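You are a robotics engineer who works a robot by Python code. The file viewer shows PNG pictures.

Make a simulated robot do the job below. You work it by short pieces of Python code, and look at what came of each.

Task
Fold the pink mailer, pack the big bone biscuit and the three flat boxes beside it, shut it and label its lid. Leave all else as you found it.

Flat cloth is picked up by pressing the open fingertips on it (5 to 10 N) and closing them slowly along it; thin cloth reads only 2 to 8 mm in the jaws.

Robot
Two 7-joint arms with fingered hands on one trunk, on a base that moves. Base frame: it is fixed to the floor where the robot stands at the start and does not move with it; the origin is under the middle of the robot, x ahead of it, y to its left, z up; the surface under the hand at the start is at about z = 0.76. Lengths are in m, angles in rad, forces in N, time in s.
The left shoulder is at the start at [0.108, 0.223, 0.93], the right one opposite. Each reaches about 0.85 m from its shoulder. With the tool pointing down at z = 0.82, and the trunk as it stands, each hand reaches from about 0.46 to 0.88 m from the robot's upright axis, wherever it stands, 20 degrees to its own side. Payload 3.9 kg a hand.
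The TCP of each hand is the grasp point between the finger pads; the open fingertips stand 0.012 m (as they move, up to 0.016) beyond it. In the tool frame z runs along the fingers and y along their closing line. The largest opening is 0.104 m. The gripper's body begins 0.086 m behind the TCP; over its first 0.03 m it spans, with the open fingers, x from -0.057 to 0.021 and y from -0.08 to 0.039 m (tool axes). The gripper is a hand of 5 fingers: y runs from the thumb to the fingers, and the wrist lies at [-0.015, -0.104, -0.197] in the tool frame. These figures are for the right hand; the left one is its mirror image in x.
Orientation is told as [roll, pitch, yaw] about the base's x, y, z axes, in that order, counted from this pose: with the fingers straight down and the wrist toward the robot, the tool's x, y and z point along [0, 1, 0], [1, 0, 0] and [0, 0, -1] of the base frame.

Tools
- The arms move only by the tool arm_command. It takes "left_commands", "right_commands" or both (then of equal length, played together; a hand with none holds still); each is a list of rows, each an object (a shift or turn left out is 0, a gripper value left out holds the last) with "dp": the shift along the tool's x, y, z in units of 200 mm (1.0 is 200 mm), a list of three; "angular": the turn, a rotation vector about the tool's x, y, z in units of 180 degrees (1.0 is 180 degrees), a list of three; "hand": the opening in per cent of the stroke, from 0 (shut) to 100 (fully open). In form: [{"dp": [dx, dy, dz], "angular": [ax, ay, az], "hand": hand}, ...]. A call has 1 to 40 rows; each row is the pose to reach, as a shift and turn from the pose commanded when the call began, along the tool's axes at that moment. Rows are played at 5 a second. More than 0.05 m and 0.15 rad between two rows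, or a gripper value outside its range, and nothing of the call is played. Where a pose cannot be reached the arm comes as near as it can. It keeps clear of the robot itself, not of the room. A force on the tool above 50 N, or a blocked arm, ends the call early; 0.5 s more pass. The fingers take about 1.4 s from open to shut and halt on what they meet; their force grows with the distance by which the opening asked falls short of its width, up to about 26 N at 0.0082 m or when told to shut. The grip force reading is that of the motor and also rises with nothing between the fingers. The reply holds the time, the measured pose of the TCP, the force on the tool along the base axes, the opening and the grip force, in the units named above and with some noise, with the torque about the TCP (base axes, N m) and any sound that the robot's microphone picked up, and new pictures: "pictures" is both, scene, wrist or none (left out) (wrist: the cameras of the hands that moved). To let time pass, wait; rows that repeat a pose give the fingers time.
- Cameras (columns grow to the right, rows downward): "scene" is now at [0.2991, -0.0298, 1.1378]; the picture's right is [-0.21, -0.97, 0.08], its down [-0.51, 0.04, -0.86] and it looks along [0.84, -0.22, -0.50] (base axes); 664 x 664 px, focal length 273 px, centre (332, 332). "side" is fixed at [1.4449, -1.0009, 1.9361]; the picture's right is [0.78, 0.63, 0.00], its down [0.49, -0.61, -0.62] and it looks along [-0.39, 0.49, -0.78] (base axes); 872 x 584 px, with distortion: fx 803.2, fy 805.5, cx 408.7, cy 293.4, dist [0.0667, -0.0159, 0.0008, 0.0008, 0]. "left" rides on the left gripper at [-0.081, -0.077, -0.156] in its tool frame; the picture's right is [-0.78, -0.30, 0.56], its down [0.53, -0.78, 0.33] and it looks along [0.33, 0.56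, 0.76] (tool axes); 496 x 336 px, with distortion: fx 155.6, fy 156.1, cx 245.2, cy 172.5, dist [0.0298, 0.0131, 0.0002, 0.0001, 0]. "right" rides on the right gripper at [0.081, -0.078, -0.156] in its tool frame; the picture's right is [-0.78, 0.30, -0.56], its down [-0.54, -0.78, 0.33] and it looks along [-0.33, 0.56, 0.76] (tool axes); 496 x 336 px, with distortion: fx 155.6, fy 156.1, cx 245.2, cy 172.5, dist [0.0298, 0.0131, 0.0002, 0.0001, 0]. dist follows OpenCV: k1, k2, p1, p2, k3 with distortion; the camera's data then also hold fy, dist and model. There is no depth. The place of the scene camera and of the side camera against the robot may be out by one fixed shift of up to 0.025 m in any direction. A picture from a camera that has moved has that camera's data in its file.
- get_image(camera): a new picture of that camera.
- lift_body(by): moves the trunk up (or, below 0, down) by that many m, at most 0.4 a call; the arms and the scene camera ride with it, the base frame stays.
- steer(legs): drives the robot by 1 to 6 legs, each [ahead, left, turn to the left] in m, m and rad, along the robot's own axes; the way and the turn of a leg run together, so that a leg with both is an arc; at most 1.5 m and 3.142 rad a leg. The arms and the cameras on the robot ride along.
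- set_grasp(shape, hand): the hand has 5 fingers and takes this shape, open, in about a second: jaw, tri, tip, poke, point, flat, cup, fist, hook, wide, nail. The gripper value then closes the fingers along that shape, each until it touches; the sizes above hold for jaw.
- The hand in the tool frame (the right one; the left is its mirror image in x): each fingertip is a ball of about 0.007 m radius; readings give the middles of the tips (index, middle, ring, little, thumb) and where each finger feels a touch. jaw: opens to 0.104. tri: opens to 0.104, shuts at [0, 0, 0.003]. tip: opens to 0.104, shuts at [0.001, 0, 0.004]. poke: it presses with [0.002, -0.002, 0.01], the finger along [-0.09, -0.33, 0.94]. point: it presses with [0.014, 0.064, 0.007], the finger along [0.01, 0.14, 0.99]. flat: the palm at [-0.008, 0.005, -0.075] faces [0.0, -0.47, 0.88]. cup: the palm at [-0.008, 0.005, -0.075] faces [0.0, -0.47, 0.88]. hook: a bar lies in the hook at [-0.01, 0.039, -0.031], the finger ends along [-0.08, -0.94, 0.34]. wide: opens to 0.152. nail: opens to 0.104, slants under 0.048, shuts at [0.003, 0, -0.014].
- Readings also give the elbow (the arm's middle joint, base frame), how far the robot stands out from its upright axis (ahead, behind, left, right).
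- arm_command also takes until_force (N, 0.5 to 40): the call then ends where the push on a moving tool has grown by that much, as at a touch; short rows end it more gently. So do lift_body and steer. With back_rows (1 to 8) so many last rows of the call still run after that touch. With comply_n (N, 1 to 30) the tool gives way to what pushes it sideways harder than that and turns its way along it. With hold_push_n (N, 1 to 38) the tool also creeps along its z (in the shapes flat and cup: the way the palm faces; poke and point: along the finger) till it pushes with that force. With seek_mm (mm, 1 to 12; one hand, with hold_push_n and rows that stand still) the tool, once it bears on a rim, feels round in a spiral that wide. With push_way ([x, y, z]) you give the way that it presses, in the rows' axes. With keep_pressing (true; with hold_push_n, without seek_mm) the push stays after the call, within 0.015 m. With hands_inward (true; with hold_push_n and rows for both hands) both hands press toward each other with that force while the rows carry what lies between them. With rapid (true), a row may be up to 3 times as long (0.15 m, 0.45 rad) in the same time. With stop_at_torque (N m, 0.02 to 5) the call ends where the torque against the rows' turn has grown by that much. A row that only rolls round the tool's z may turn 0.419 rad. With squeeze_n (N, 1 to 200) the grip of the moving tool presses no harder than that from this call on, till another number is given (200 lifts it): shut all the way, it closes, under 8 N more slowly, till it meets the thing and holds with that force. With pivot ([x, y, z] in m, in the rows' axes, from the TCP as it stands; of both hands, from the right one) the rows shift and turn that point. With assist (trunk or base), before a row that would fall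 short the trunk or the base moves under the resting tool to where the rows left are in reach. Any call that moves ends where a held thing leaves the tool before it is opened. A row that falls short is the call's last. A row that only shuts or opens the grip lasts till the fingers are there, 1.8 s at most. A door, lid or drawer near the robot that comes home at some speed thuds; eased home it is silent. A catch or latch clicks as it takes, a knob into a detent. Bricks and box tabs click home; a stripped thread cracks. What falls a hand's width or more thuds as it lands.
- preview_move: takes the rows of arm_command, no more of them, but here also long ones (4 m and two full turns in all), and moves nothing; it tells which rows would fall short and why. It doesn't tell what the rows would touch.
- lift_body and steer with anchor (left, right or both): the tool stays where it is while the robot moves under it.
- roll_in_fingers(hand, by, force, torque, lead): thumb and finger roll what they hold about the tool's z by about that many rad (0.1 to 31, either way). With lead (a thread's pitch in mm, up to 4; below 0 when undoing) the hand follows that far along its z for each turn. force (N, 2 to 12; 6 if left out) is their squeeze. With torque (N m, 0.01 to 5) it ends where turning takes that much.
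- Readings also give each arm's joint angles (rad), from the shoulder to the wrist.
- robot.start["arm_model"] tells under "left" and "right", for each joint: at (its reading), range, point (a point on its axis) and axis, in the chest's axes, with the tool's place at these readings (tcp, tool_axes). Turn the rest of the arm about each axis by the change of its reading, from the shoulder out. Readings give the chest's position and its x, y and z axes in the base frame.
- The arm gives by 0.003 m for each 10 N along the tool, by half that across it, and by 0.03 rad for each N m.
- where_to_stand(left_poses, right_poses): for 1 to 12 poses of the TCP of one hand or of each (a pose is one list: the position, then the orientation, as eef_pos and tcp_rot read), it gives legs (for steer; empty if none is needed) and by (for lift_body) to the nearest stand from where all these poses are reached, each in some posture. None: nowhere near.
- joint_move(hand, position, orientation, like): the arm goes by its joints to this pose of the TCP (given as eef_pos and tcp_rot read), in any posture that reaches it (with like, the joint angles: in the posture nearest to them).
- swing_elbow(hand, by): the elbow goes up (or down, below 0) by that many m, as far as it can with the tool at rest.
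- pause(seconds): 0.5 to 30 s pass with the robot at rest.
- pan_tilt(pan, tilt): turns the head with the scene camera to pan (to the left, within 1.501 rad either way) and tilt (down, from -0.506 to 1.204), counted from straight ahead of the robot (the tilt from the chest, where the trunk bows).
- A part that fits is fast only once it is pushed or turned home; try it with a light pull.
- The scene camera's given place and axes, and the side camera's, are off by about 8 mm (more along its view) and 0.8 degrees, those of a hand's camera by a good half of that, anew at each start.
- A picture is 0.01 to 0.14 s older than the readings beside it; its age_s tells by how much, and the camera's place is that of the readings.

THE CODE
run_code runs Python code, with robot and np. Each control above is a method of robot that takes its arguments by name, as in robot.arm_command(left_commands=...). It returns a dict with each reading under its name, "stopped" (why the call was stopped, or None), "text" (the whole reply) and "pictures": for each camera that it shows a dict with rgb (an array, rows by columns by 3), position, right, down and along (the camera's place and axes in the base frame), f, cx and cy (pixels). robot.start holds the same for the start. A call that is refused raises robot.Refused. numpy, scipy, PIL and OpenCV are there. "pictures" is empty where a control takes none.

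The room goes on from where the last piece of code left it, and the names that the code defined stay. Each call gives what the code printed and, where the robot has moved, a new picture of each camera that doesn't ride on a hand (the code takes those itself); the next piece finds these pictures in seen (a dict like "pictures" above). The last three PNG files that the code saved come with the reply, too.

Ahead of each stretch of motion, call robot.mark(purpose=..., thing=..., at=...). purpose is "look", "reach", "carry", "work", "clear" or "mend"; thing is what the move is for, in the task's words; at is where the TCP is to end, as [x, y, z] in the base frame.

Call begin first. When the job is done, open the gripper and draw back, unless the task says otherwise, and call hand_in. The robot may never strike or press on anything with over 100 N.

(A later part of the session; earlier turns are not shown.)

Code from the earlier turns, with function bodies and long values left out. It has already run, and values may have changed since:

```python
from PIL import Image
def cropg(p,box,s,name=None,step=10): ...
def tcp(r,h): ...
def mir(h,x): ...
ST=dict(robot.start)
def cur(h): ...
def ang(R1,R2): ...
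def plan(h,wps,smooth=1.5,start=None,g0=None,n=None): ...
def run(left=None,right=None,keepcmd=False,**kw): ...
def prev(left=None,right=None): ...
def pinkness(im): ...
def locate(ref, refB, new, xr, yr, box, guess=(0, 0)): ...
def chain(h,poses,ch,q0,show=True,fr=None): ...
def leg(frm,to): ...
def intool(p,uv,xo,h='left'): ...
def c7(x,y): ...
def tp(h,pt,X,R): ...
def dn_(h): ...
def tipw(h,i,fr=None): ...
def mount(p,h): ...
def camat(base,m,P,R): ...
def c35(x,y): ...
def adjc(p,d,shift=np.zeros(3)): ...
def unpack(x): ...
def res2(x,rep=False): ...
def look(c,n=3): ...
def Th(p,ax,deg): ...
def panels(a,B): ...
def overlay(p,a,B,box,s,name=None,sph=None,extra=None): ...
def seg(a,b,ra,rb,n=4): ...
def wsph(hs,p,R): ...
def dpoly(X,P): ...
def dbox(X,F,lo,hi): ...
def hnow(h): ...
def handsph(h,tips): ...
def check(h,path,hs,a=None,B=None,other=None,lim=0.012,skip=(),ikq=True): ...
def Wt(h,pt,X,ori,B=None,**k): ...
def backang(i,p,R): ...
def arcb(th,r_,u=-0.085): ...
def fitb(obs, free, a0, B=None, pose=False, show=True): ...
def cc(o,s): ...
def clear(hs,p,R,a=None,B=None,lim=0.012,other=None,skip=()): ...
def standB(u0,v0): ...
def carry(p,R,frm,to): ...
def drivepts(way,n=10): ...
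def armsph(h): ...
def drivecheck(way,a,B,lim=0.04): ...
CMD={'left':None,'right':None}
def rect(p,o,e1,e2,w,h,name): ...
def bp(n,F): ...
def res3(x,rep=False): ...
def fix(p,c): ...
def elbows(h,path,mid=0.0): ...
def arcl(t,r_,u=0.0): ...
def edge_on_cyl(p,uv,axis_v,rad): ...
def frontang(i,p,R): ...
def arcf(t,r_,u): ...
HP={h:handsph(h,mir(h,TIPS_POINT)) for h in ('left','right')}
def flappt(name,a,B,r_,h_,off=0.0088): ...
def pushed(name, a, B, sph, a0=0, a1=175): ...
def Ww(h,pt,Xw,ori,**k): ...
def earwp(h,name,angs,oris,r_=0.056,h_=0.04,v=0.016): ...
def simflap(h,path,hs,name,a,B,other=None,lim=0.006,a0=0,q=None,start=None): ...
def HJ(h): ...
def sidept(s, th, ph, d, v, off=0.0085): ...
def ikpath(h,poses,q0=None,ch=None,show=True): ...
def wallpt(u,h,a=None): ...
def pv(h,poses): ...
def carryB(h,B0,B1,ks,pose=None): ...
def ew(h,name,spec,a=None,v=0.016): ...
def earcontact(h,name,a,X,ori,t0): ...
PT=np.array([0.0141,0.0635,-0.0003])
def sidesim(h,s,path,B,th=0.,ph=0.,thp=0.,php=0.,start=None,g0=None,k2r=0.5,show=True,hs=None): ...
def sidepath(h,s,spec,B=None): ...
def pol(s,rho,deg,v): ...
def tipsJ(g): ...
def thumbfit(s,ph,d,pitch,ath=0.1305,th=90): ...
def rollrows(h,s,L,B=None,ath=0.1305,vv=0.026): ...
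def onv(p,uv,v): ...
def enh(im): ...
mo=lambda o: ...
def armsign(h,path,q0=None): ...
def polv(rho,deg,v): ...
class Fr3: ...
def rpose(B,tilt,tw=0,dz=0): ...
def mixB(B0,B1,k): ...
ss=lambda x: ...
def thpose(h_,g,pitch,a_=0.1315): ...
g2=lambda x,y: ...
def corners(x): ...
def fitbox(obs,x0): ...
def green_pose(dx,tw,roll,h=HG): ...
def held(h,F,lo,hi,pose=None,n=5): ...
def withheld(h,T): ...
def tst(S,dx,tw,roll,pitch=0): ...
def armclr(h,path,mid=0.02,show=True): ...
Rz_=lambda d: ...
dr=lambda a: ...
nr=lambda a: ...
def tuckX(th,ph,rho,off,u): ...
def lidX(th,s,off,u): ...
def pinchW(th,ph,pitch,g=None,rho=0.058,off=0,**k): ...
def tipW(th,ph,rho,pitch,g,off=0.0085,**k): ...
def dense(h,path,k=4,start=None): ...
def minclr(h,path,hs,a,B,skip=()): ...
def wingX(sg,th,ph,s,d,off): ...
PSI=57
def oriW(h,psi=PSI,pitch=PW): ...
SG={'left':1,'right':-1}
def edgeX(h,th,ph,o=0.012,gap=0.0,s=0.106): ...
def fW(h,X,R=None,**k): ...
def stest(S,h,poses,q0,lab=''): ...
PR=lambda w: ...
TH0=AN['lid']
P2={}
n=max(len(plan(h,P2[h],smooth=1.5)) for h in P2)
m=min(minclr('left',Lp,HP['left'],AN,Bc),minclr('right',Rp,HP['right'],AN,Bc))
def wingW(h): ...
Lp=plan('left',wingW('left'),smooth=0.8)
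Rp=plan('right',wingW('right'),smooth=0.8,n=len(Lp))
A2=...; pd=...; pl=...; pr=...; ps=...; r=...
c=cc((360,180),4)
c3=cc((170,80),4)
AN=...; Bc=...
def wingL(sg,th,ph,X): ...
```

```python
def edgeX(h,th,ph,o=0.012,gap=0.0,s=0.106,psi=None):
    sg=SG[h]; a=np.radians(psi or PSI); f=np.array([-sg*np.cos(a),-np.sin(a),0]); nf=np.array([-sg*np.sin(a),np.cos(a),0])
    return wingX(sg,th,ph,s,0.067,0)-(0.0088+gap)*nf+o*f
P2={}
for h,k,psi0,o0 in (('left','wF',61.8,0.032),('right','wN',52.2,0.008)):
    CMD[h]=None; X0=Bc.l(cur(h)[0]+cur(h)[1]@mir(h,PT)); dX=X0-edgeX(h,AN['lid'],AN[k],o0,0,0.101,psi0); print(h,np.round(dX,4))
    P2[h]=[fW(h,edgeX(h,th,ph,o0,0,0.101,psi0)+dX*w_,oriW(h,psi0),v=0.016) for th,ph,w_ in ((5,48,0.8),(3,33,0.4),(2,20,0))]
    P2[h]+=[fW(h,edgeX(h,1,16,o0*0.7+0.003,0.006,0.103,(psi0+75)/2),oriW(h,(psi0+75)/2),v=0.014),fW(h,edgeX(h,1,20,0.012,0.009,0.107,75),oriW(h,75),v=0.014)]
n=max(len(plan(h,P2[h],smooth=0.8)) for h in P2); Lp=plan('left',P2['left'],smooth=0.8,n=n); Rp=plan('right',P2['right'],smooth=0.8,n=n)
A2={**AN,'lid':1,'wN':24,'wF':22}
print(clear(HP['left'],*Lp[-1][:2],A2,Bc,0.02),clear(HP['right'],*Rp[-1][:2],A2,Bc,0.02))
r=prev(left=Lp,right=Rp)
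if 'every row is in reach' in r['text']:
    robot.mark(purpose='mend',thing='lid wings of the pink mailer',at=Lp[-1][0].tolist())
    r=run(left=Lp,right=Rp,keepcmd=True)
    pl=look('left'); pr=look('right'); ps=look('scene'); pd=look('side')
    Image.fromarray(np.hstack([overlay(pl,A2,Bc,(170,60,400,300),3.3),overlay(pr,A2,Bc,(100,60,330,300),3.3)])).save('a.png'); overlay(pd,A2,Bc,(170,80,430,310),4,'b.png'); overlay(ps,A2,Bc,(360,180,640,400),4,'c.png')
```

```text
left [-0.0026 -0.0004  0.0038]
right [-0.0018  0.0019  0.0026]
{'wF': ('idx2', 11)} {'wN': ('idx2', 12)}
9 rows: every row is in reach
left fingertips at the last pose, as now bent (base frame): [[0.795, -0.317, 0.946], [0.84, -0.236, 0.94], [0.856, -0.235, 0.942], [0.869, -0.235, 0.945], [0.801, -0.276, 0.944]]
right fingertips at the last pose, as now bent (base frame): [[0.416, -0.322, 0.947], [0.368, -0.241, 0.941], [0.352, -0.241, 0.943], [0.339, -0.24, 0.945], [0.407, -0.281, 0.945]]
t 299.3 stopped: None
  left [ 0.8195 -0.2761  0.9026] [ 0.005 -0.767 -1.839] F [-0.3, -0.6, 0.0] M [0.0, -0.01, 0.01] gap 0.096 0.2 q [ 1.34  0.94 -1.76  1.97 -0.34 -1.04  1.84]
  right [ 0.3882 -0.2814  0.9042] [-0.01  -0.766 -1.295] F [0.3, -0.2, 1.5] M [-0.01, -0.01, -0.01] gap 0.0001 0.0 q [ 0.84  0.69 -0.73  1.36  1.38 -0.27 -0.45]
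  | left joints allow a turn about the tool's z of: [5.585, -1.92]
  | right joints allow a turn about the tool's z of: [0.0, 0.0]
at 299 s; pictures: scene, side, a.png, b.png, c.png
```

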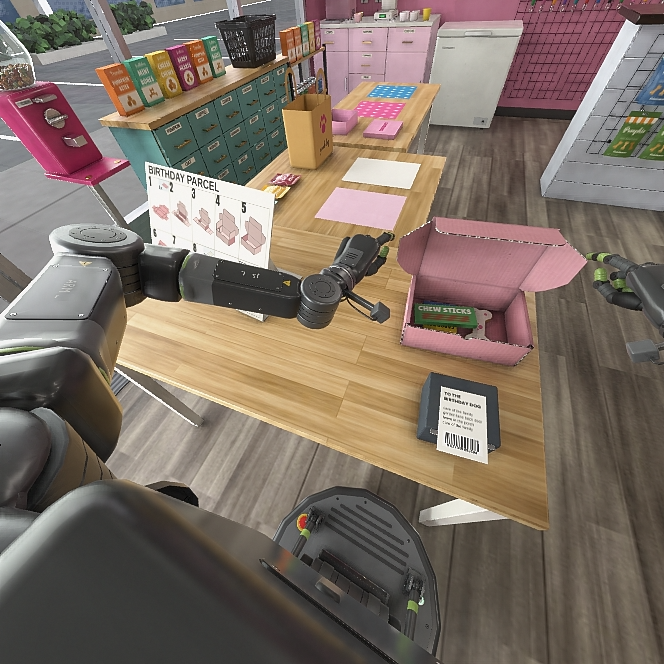

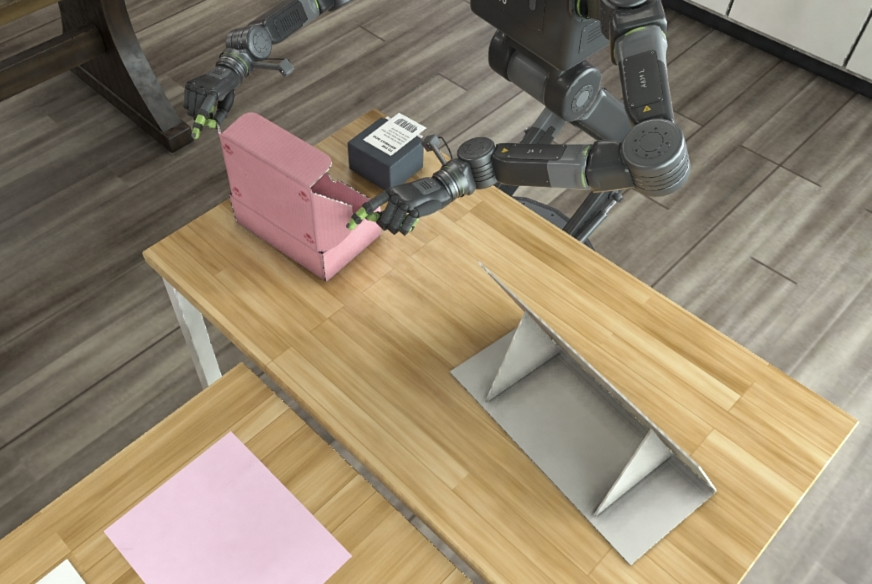

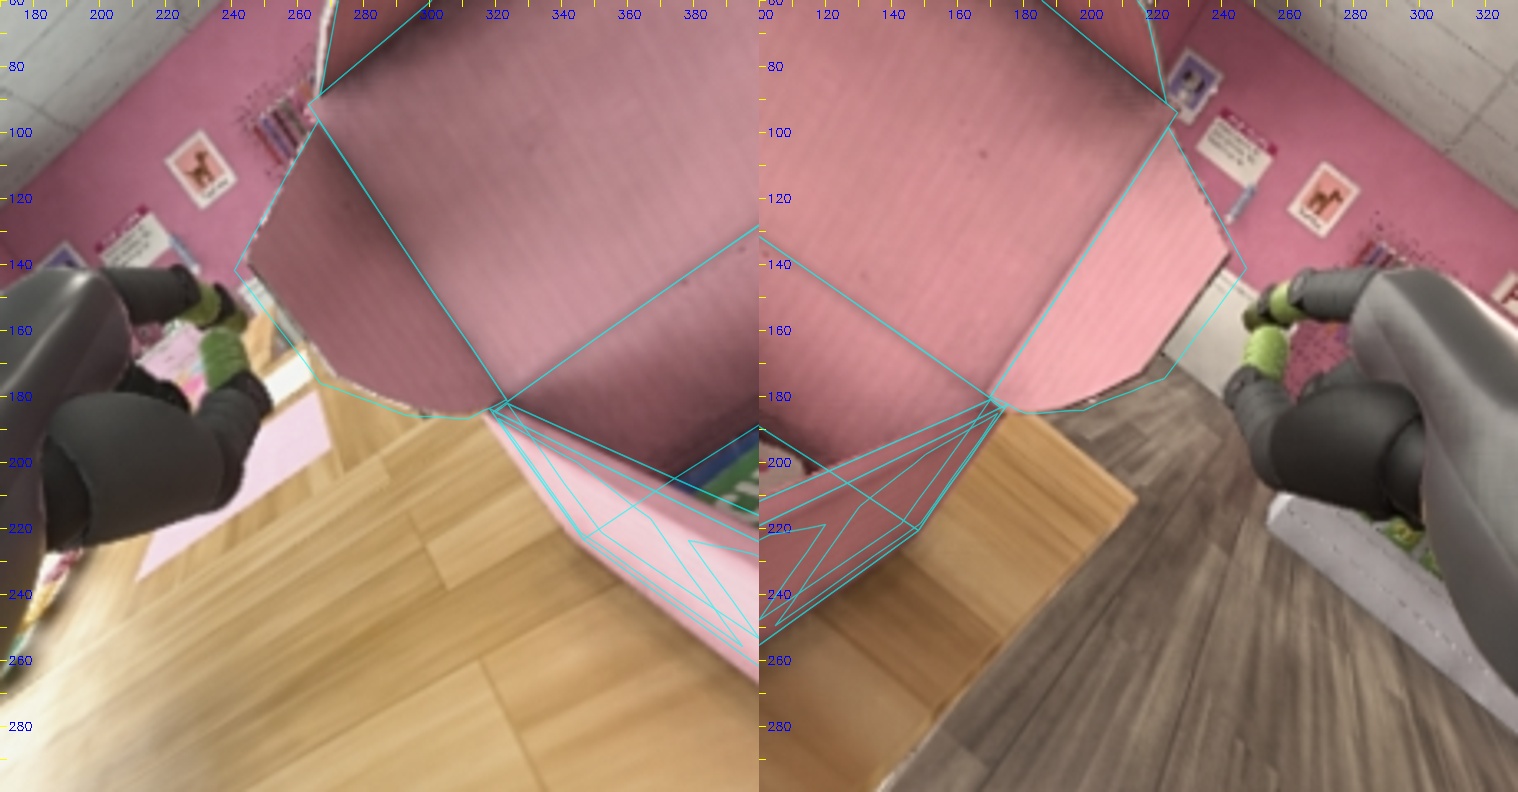

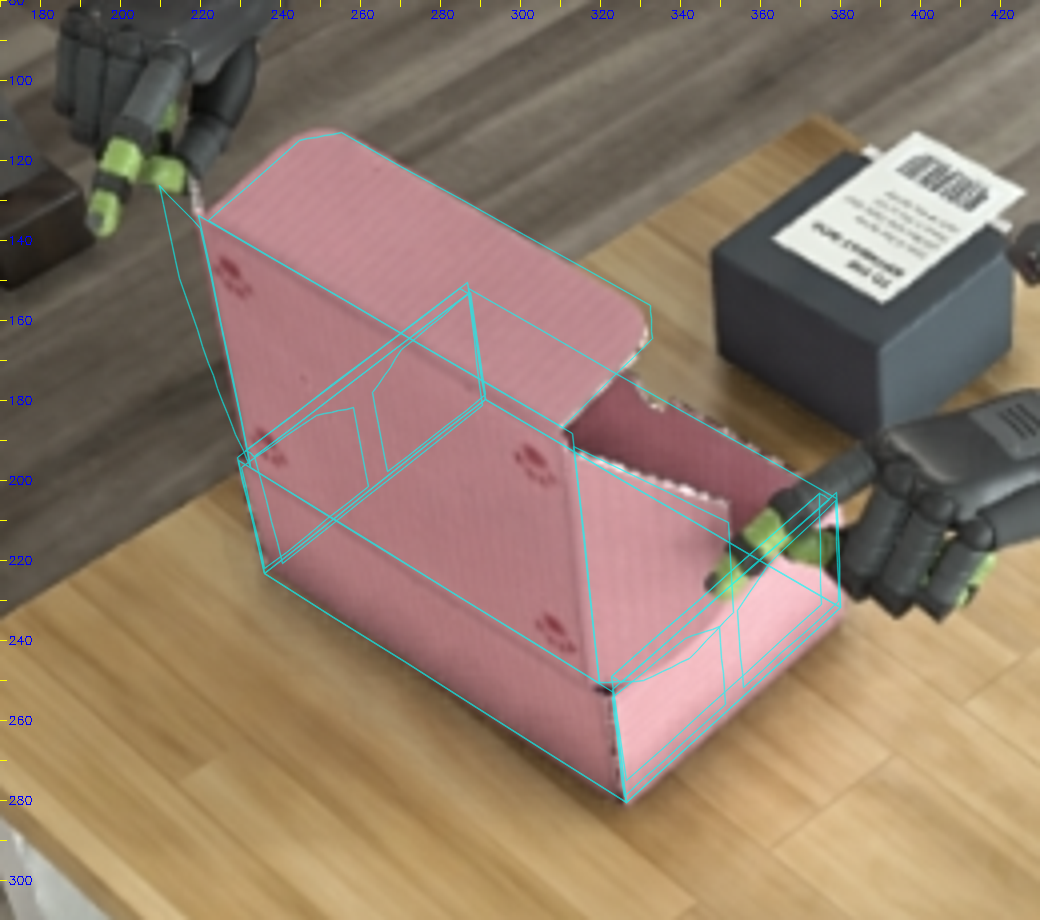

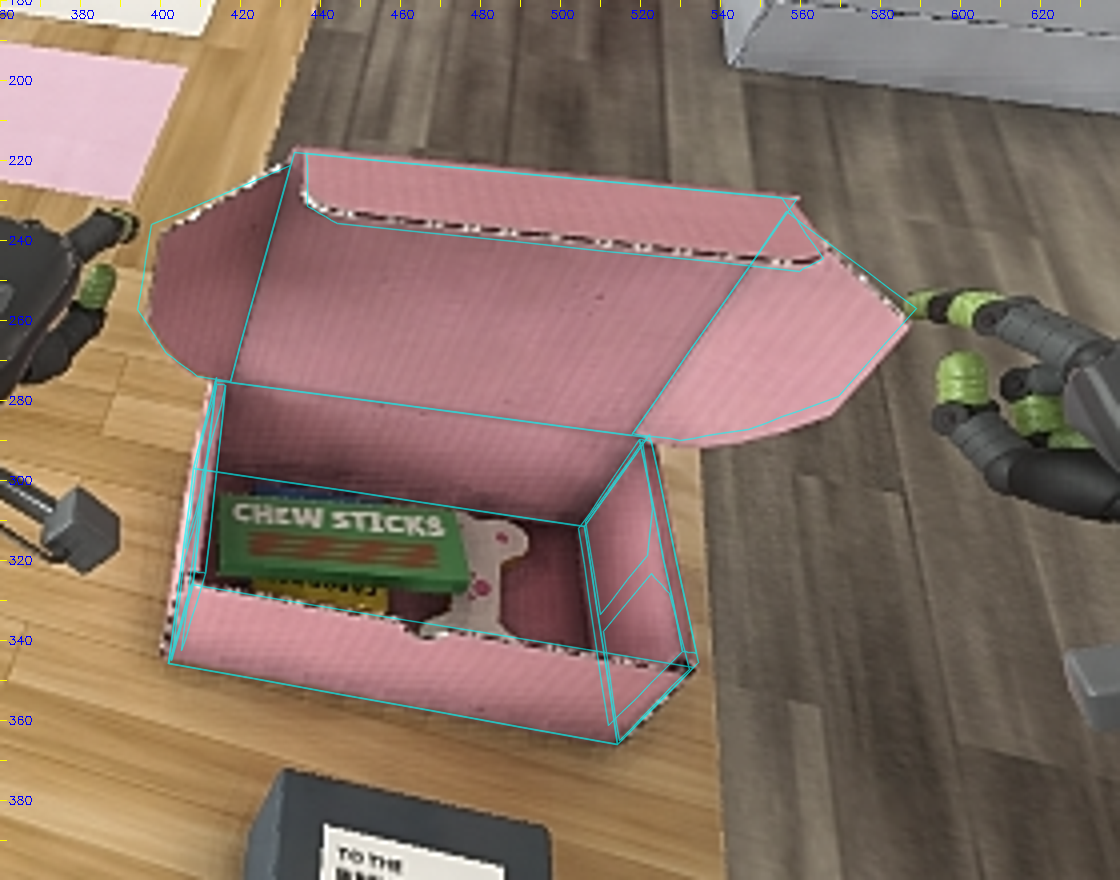

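```python
c=cc((360,180),4); c3=cc((170,80),4); cl=cc((170,60),3.3); cr=cc((100,60),3.3)
AN,Bc=fitb([(ps,'floor',3,c(620,742)),(ps,'floor',2,c(167,660)),(ps,'lid',2,c(293,149)),(ps,'lid',1,c(797,197)),(ps,'wN',4,c(908,326)),(ps,'wN',3,c(833,413)),(ps,'wF',4,c(158,235)),(ps,'wF',3,c(150,315)),
 (pl,'wF',4,cl(247,262)),(pl,'wF',3,cl(340,377)),(pl,'lid',2,cl(308,102)),(pr,'wN',4,cr(471,254)),(pr,'wN',3,cr(384,371)),(pr,'lid',1,cr(418,112)),
 (pd,'floor',0,c3(265,571)),(pd,'floor',1,c3(628,803)),(pd,'wF',4,c3(728,501)),(pd,'lid',1,c3(197,214))],['lid','wN','wF'],A2,Bc,pose=True)
print(Bc.c,Bc.yaw)
for h in ('left','right'):
    X0=Bc.l(cur(h)[0]+cur(h)[1]@mir(h,PT)); print(h,'cmd',np.round(X0,4),'meas',tipw(h,0))
def wingW(h,k):
    th=AN['lid']; p0=AN[k]
    return [fW(h,edgeX(h,th,p0,0.013,0.004,0.107,75),oriW(h,75),v=0.012)]+[fW(h,edgeX(h,t_,ph,0.013,0,0.107,75),oriW(h,75),v=0.012) for t_,ph in ((th+1,44),(3,58),(4,72))]
Lp=plan('left',wingW('left','wF'),smooth=0.8,n=7); Rp=plan('right',wingW('right','wN'),smooth=0.8,n=7)
for a,b in zip(Lp,Rp): print(np.round(Bc.l(a[0]+a[1]@mir('left',PT)),4),np.round(Bc.l(b[0]+b[1]@PT),4))
r=prev(left=Lp,right=Rp)
```

```text
{'lid': 0.5, 'wN': 36.6, 'wF': 32.3} pose [-0.2  0.2 -0.4] res [-0.8, 0.8, 0.2, 0.5, 0.6, 0.3, 0.1, 0.3, -0.4, -0.4, -1.1, -0.1, 0.8, 0.1, -1.0, 1.3, 0.0, -1.0, -0.9, 0.2, 0.1, 0.7, 0.0, 0.3, 0.0, 0.6, 0.6, 0.4, -0.1, -0.0, -1.1, -0.2, 0.7, 0.7, -0.0, 0.1]
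[ 0.60561594 -0.24689047  0.7629511 ] 0.0007292748727184967
left cmd [ 0.1907 -0.0708  0.1839] meas [ 0.1887 -0.0685  0.1826]
right cmd [-0.1894 -0.0734  0.1839] meas [-0.1915 -0.0748  0.1843]
[ 0.1856 -0.0661  0.1839] [-0.1853 -0.0679  0.1839]
[ 0.1774 -0.0581  0.1838] [-0.1784 -0.0588  0.1839]
[ 0.1698 -0.0498  0.1833] [-0.1707 -0.0503  0.1834]
[ 0.1621 -0.0416  0.1824] [-0.1626 -0.0421  0.1825]
[ 0.1541 -0.0337  0.1813] [-0.1544 -0.034   0.1813]
[ 0.1447 -0.0277  0.1802] [-0.1448 -0.0278  0.1802]
[ 0.1388 -0.0243  0.1796] [-0.1388 -0.0243  0.1796]
7 rows: every row is in reach
left fingertips at the last pose, as now bent (base frame): [[0.743, -0.27, 0.941], [0.789, -0.189, 0.935], [0.805, -0.188, 0.938], [0.818, -0.188, 0.94], [0.75, -0.228, 0.938]]
right fingertips at the last pose, as now bent (base frame): [[0.465, -0.273, 0.943], [0.418, -0.192, 0.936], [0.403, -0.191, 0.938], [0.39, -0.191, 0.94], [0.457, -0.232, 0.94]]
at 299 s; pictures: scene, side
```

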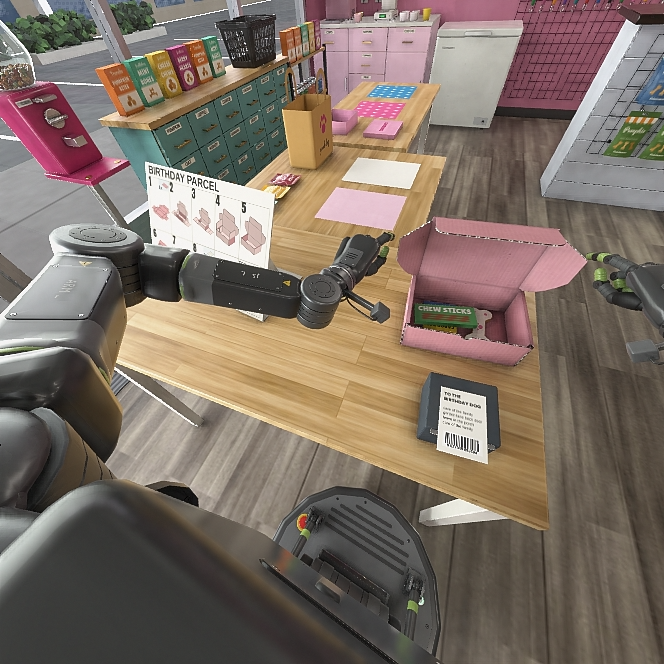

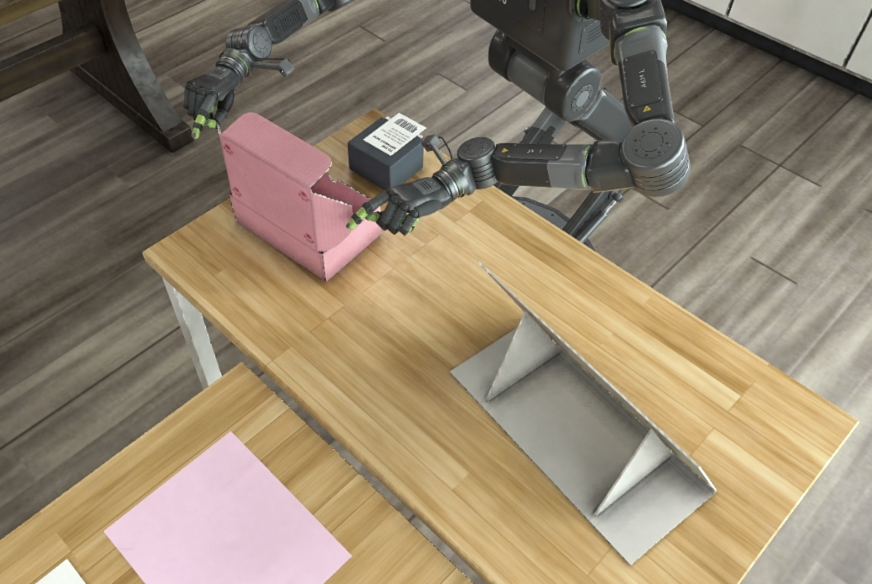

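```python
CMD['left']=(CMD['left'][0]+Bc.R@[-0.0018,0.0018,-0.001],CMD['left'][1]); CMD['right']=(CMD['right'][0]+Bc.R@[-0.0013,-0.001,0.0],CMD['right'][1])
Lp=plan('left',wingW('left','wF'),smooth=0.8,n=7); Rp=plan('right',wingW('right','wN'),smooth=0.8,n=7)
robot.mark(purpose='work',thing='lid wings of the pink mailer',at=fW('left',wingX(1,58,99,0.106,0.05,0.0088))['p'].tolist())
r=run(left=Lp,right=Rp,keepcmd=True)
A2={**AN,'lid':4,'wN':72,'wF':72}
for h,k in (('left','wF'),('right','wN')): print(h,tipw(h,0),'s,d,off',wingL(SG[h],4,72,tipw(h,0)))
pl=look('left'); pr=look('right'); ps=look('scene'); pd=look('side')
Image.fromarray(np.hstack([overlay(pl,A2,Bc,(170,60,400,300),3.3),overlay(pr,A2,Bc,(100,60,330,300),3.3)])).save('a.png'); overlay(pd,A2,Bc,(170,80,430,310),4,'b.png'); overlay(ps,A2,Bc,(360,180,640,400),4,'c.png')
```

```text
t 301.1 stopped: None
  left [ 0.7702 -0.2311  0.8994] [ 0.002 -0.768 -1.837] F [2.0, 0.9, 0.9] M [-0.08, 0.15, 0.05] gap 0.096 0.0 q [ 1.33  0.82 -1.79  2.07 -0.34 -1.27  1.82]
  right [ 0.4413 -0.2331  0.8986] [-0.003 -0.766 -1.304] F [-1.9, -0.6, 0.6] M [-0.03, -0.12, -0.03] gap 0.0961 0.1 q [ 0.59  0.63 -0.52  1.66  0.82 -0.39 -0.03]
  | left_touch: [[-0.0205, 0.063, -0.0136], -, -, -, -]
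  | right_touch: [[0.0203, 0.0594, -0.0182], -, -, -, -]
  | left joints allow a turn about the tool's z of: [5.76, -2.094]
  | right joints allow a turn about the tool's z of: [1.047, -0.175]
left [ 0.1404 -0.0246  0.1791] s,d,off [0.1054 0.0547 0.011 ]
right [-0.1397 -0.0254  0.179 ] s,d,off [0.1053 0.0538 0.0106]
at 301 s; pictures: scene, side, a.png, b.png, c.png
```

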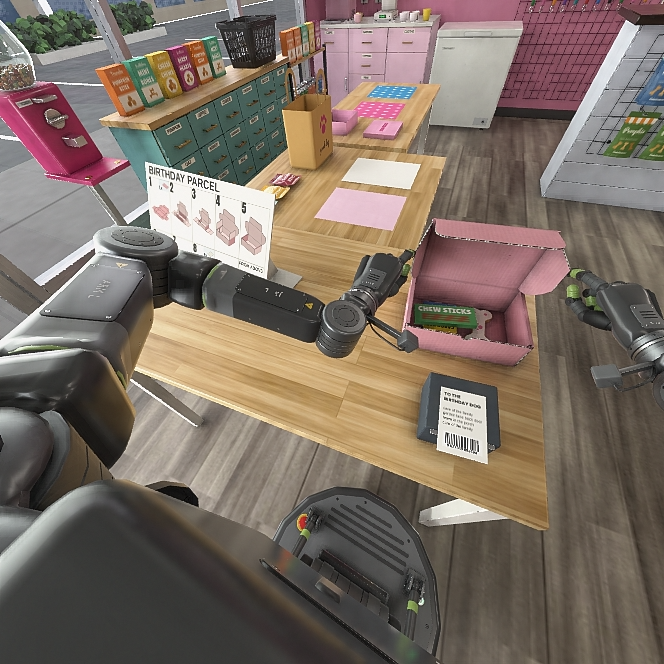

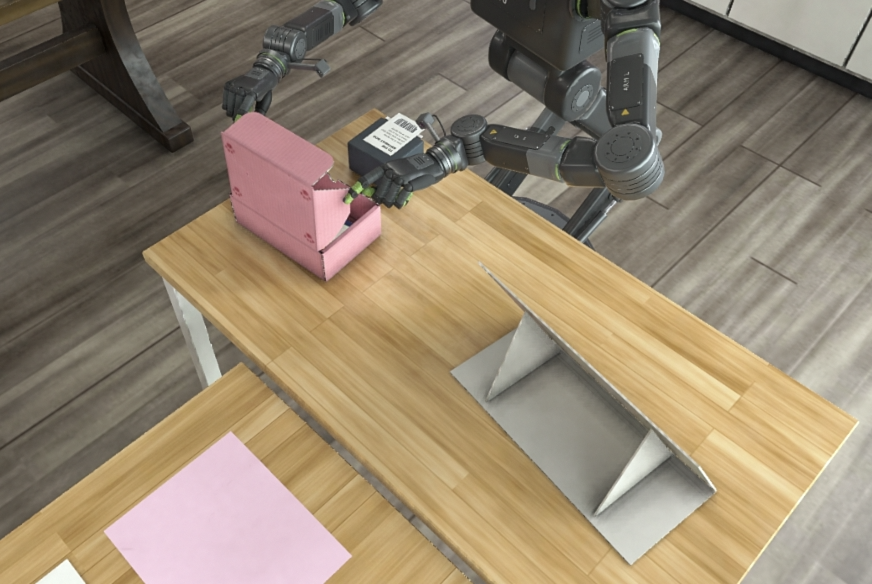

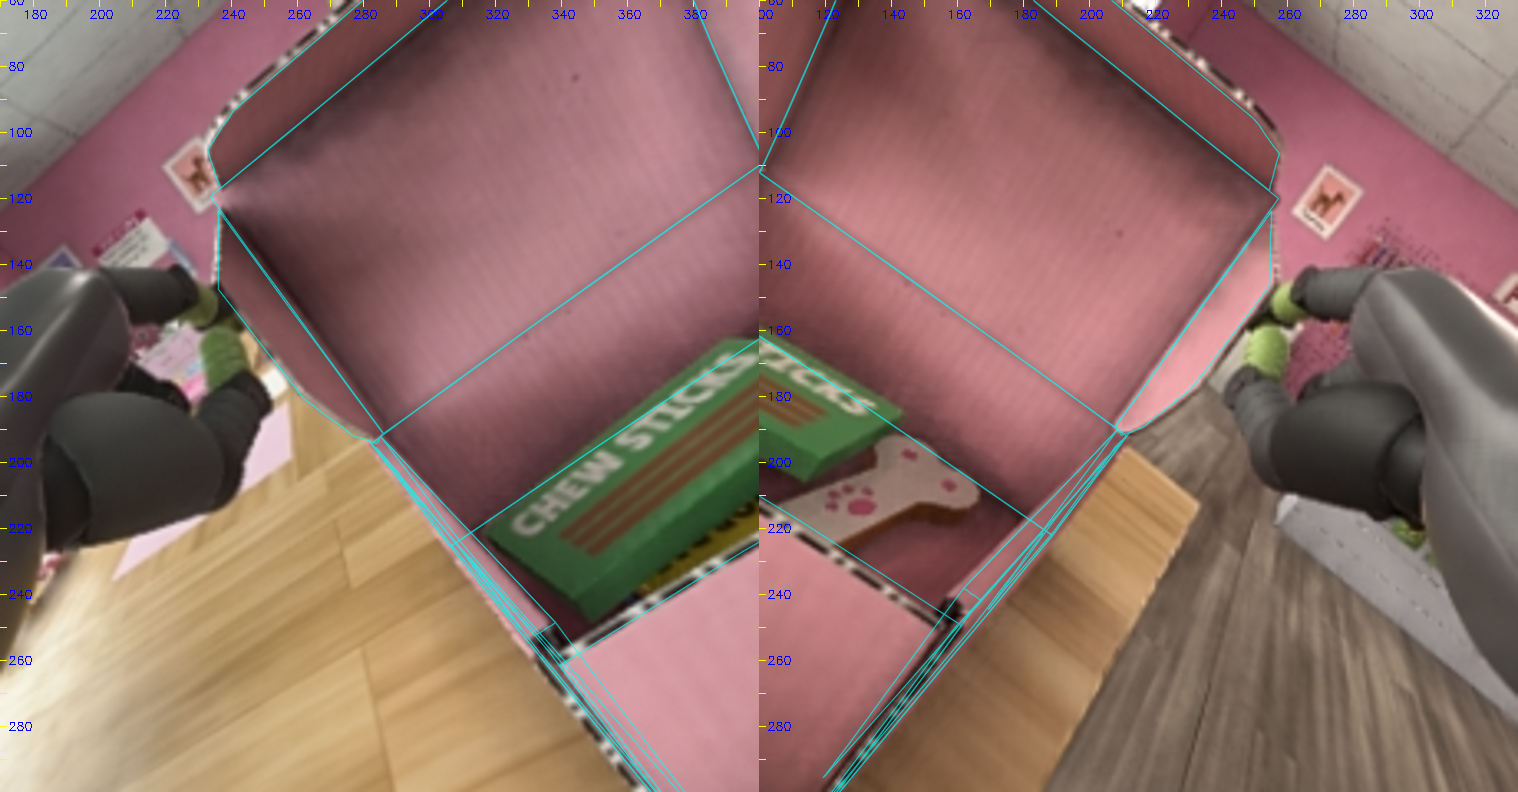

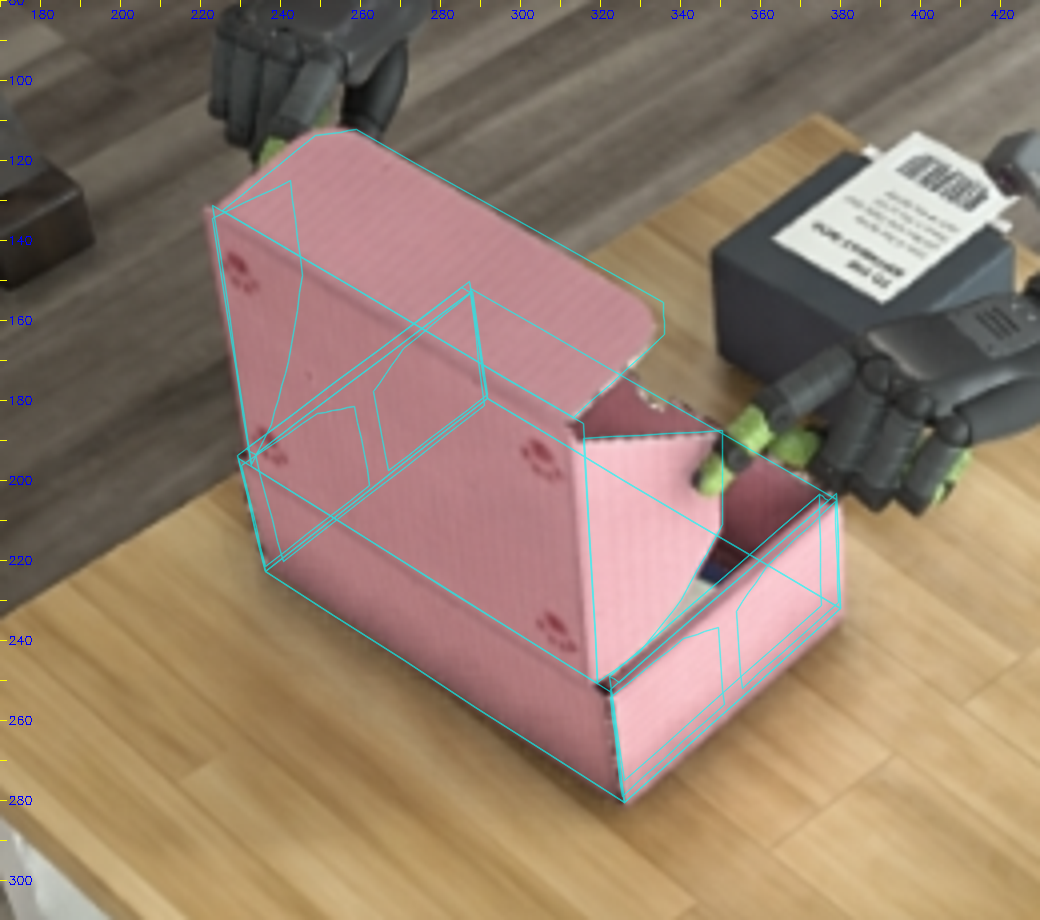

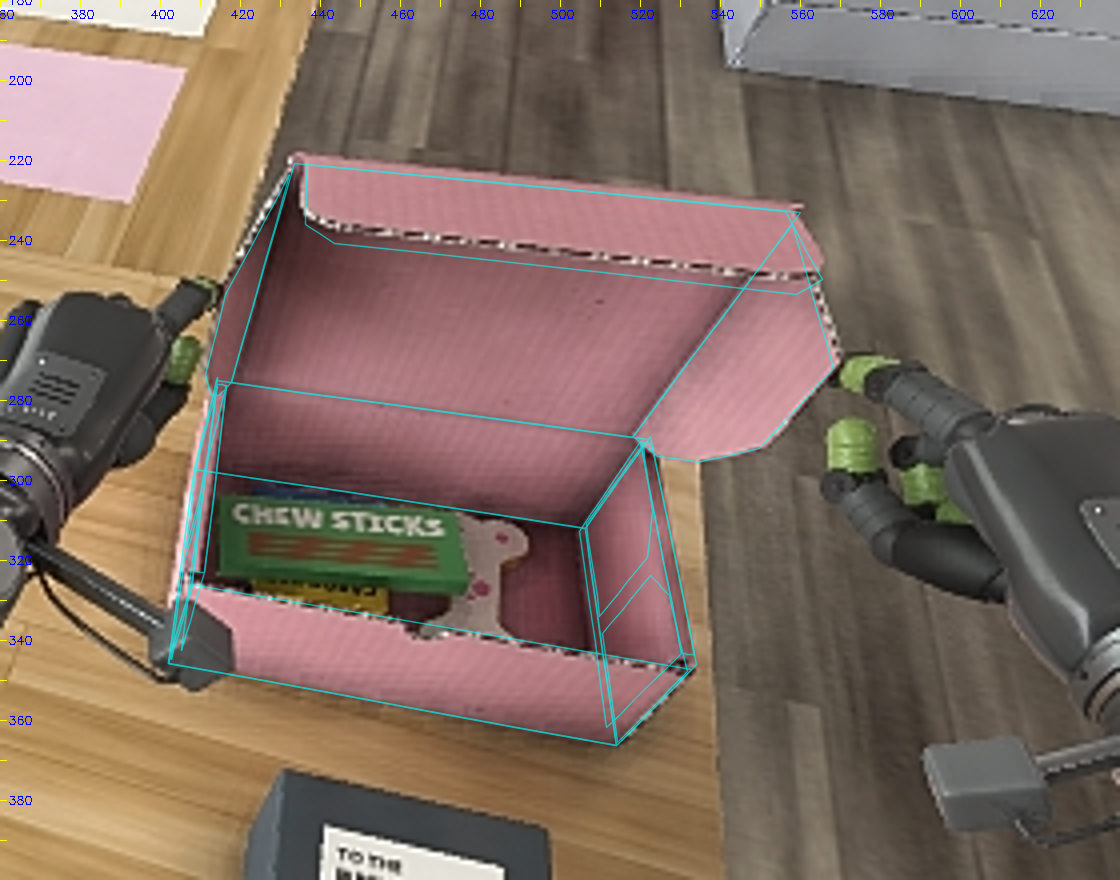

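```python
def faceW(h,spec,s=0.106,v=0.012): return [fW(h,wingX(SG[h],th,ph,s,d,0.0076),oriW(h,psi),v=v) for th,ph,d,psi in spec]
spec=[(3.5,83,0.0545,70),(5,93,0.053,65),(9,99,0.052,62),(16,100,0.052,60)]
Lp=plan('left',faceW('left',spec),smooth=0.8); Rp=plan('right',faceW('right',spec),smooth=0.8,n=len(Lp))
r=prev(left=Lp,right=Rp)
if 'every row is in reach' in r['text']:
    r=run(left=Lp,right=Rp,keepcmd=True)
    A2={**AN,'lid':16,'wN':100,'wF':100}
    for h,k in (('left','wF'),('right','wN')): print(h,tipw(h,0),'s,d,off',wingL(SG[h],16,100,tipw(h,0)))
    pl=look('left'); pr=look('right'); ps=look('scene'); pd=look('side')
    Image.fromarray(np.hstack([overlay(pl,A2,Bc,(170,60,400,300),3.3),overlay(pr,A2,Bc,(100,60,330,300),3.3)])).save('a.png'); overlay(pd,A2,Bc,(170,80,430,310),4,'b.png'); overlay(ps,A2,Bc,(360,180,640,400),4,'c.png')
```

```text
4 rows: every row is in reach
left fingertips at the last pose, as now bent (base frame): [[0.718, -0.249, 0.928], [0.783, -0.182, 0.921], [0.799, -0.186, 0.924], [0.811, -0.189, 0.926], [0.735, -0.21, 0.924]]
right fingertips at the last pose, as now bent (base frame): [[0.493, -0.248, 0.927], [0.428, -0.182, 0.921], [0.412, -0.185, 0.923], [0.4, -0.188, 0.926], [0.476, -0.211, 0.925]]
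t 302.5 stopped: None
  left [ 0.7542 -0.216   0.8853] [ 0.003 -0.765 -2.106] F [0.9, 0.0, 0.3] M [-0.02, 0.09, 0.06] gap 0.0 0.1 q [ 1.31  0.91 -1.81  2.05 -0.48 -0.92  1.87]
  right [ 0.4607 -0.2173  0.8834] [ 0.    -0.767 -1.045] F [-1.6, 0.8, 0.9] M [0.01, -0.05, -0.08] gap 0.0961 0.0 q [ 0.73  0.78 -0.78  1.55  1.88 -0.31 -0.92]
  | left_touch: [[-0.0197, 0.0707, 0.0053], -, -, -, -]
  | right_touch: [[0.0191, 0.0676, 0.0048], -, -, -, -]
  | left joints allow a turn about the tool's z of: [5.411, -2.094]
  | right joints allow a turn about the tool's z of: [0.0, -2.618]
left [ 0.1126 -0.0017  0.167 ] s,d,off [0.1079 0.0503 0.0085]
right [-0.1105 -0.0022  0.1646] s,d,off [0.1055 0.0508 0.0064]
at 303 s; pictures: scene, side, a.png, b.png, c.png
```

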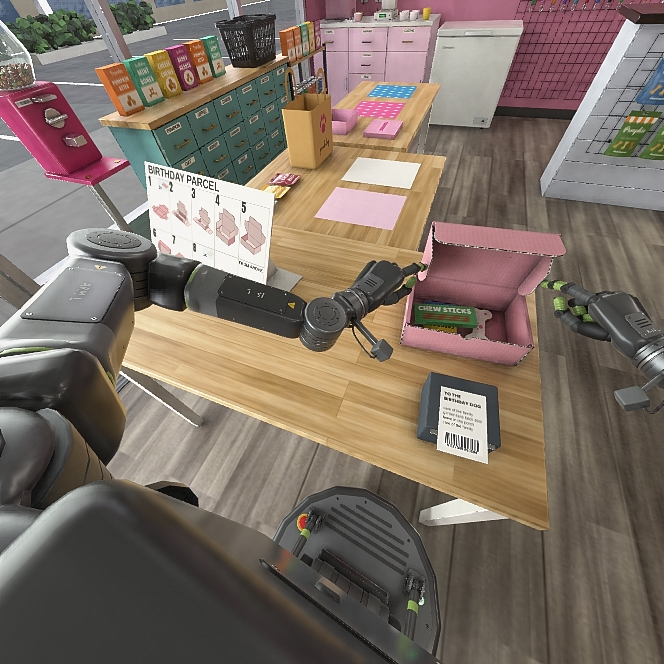

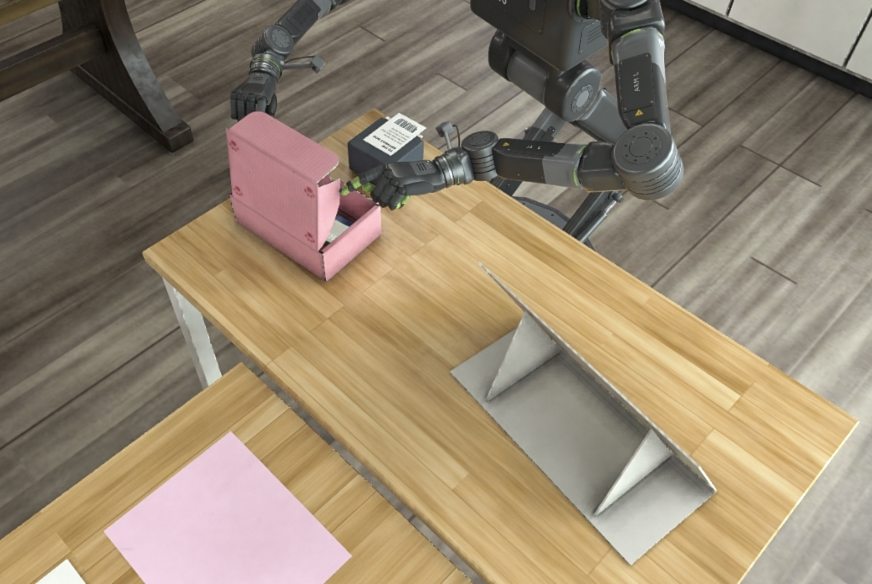

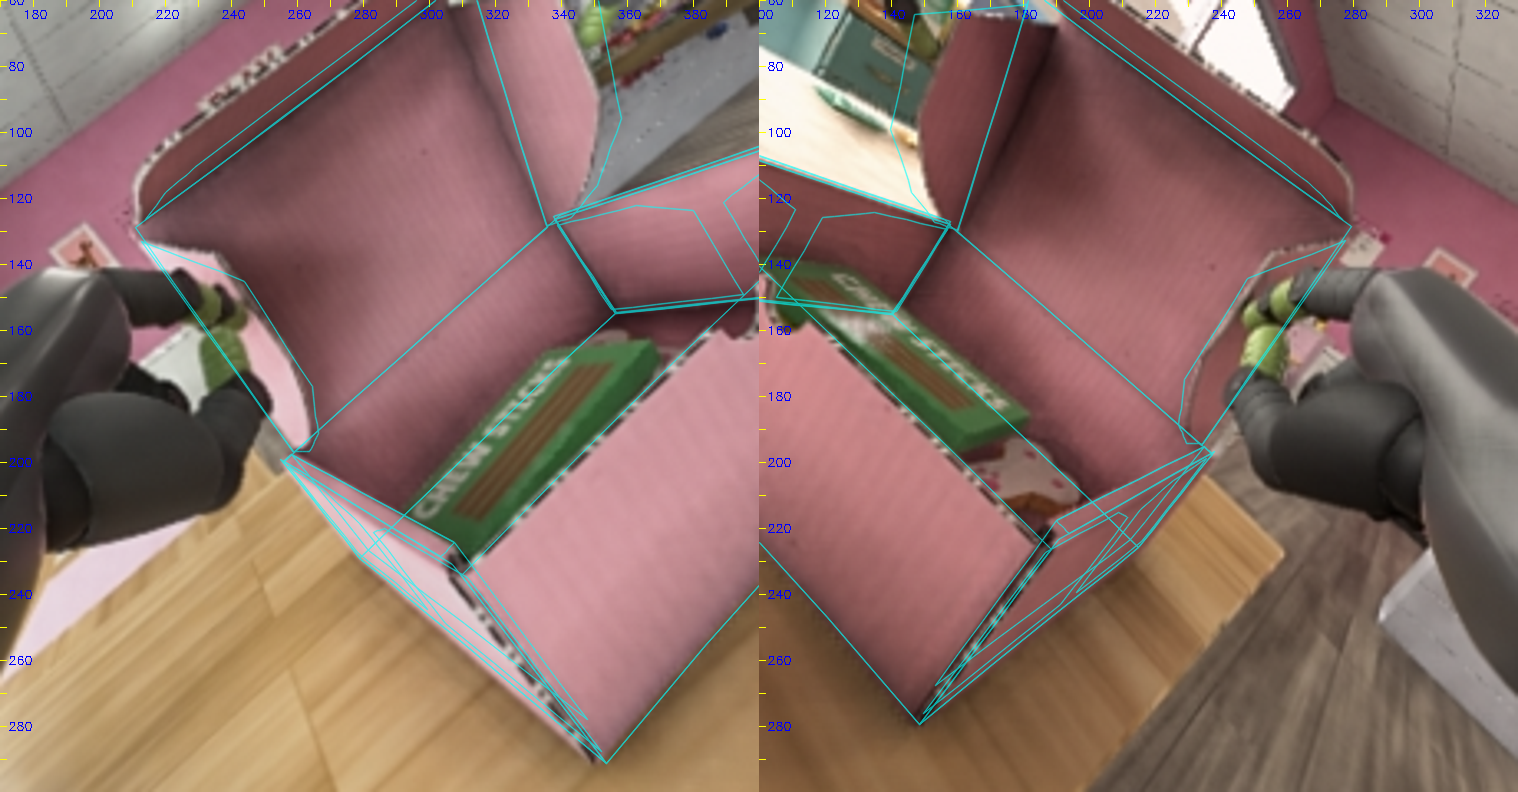

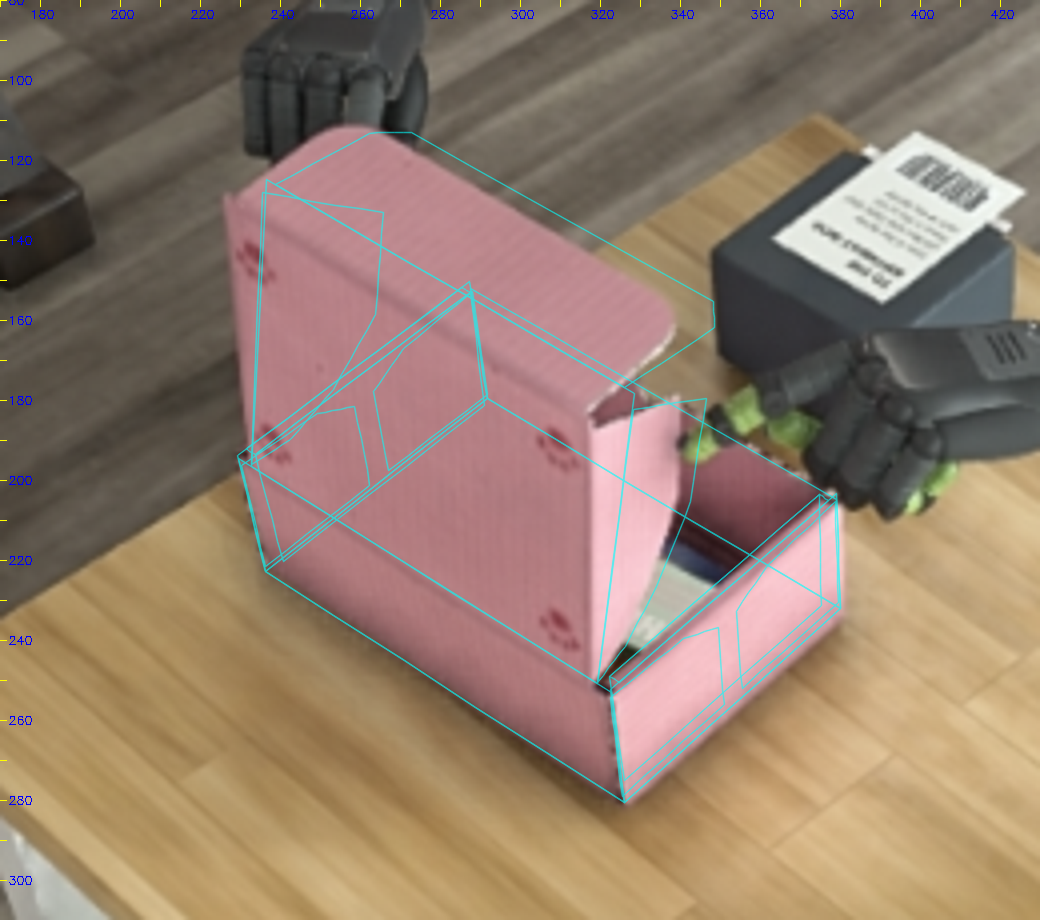

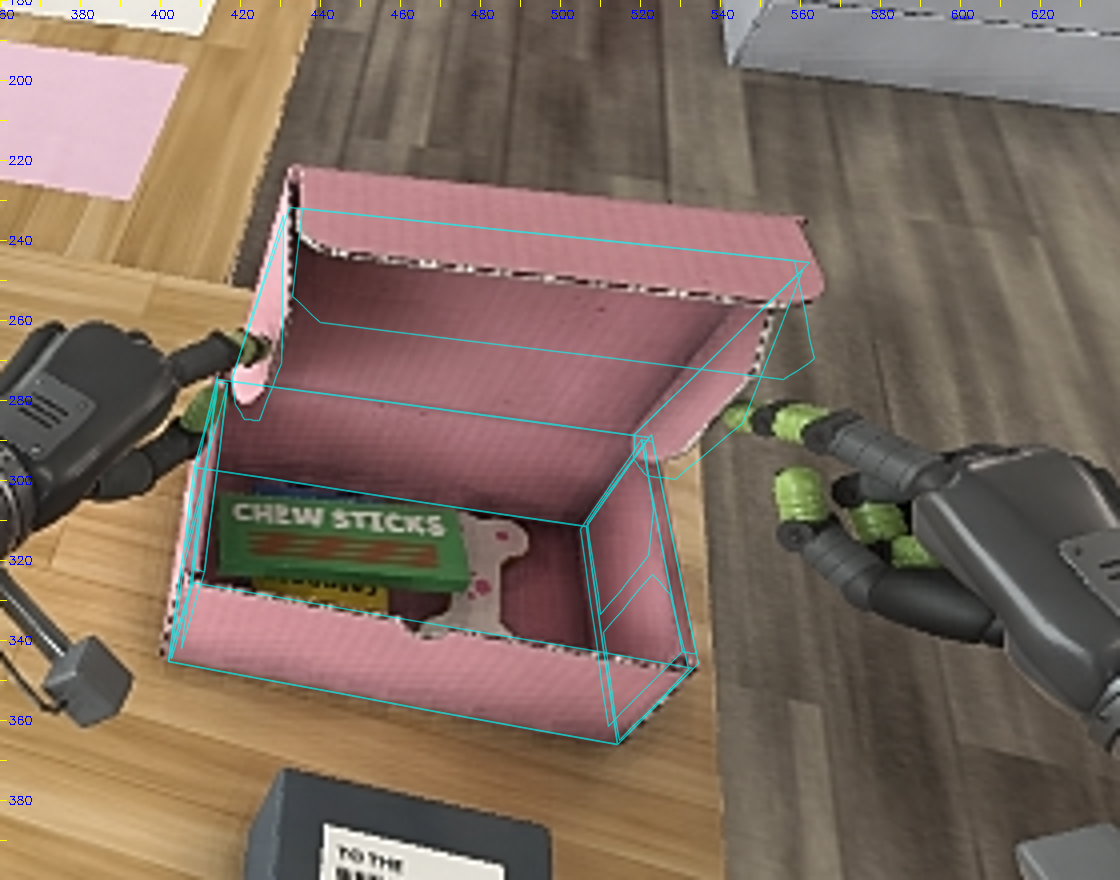

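```python
def hs_over(p,h,box,s):
    P,R=tcp(ST,h); S_=wsph(HP[h],P,R); idx=[i for i,n in enumerate(HP[h][1]) if n.startswith('th') or n.startswith('idx')]
    return overlay(p,None,Bc,box,s,sph=S_[idx])
Image.fromarray(np.hstack([cropg(ps,(535,265,625,350),8,step=5),hs_over(ps,'right',(535,265,625,350),8)])).save('a.png')
Image.fromarray(np.hstack([cropg(pr,(230,130,320,230),8,step=5),hs_over(pr,'right',(230,130,320,230),8)])).save('b.png')
Image.fromarray(np.hstack([cropg(pl,(170,130,260,230),8,step=5),cropg(ps,(355,250,445,350),8,step=5)])).save('c.png')
for n,s_ in zip(HP['right'][1],HP['right'][0]):
    if n.startswith('th') or n.startswith('idx'): print(n,np.round(s_,4))
print(ST['right_fingertips'],ST['left_fingertips'])
```

```text
idx1 [ 0.01   0.024 -0.08   0.011]
idx1 [ 0.0105  0.0305 -0.0705  0.0106]
idx1 [ 0.011   0.037  -0.061   0.0102]
idx1 [ 0.0115  0.0435 -0.0516  0.0099]
idx1 [ 0.012   0.05   -0.0421  0.0095]
idx2 [ 0.0125  0.053  -0.0343  0.0092]
idx2 [ 0.0129  0.0561 -0.0266  0.0088]
idx2 [ 0.0133  0.0591 -0.0188  0.0085]
idx3 [ 0.0136  0.0605 -0.0127  0.0082]
idx3 [ 0.0138  0.0618 -0.0065  0.0078]
idx3 [ 0.0141  0.0632 -0.0003  0.0075]
th1 [ 0.002 -0.033 -0.108  0.019]
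th1 [ 0.0042 -0.0285 -0.0965  0.0175]
th1 [ 0.0065 -0.0239 -0.0849  0.016 ]
th1 [ 0.0087 -0.0194 -0.0734  0.0145]
th1 [ 0.011  -0.0148 -0.0619  0.013 ]
th2 [ 0.0125 -0.0093 -0.0537  0.0115]
th2 [ 0.0141 -0.0038 -0.0455  0.011 ]
th2 [ 0.0157  0.0018 -0.0374  0.0105]
th2 [ 0.0173  0.0073 -0.0292  0.01  ]
th3 [ 0.0175  0.0153 -0.0283  0.0093]
th3 [ 0.0176  0.0233 -0.0275  0.0085]
th3 [ 0.0178  0.0313 -0.0266  0.0078]
[[0.0138, 0.0629, -0.0007], [-0.0093, -0.0073, -0.0578], [-0.0249, -0.009, -0.063], [-0.0367, -0.0091, -0.0667], [0.0173, 0.0309, -0.0272]] [[-0.0144, 0.0643, -0.0002], [0.0095, -0.0077, -0.0579], [0.0248, -0.0092, -0.0636], [0.0364, -0.0099, -0.0667], [-0.0176, 0.0294, -0.0273]]
at 303 s; pictures: a.png, b.png, c.png
```

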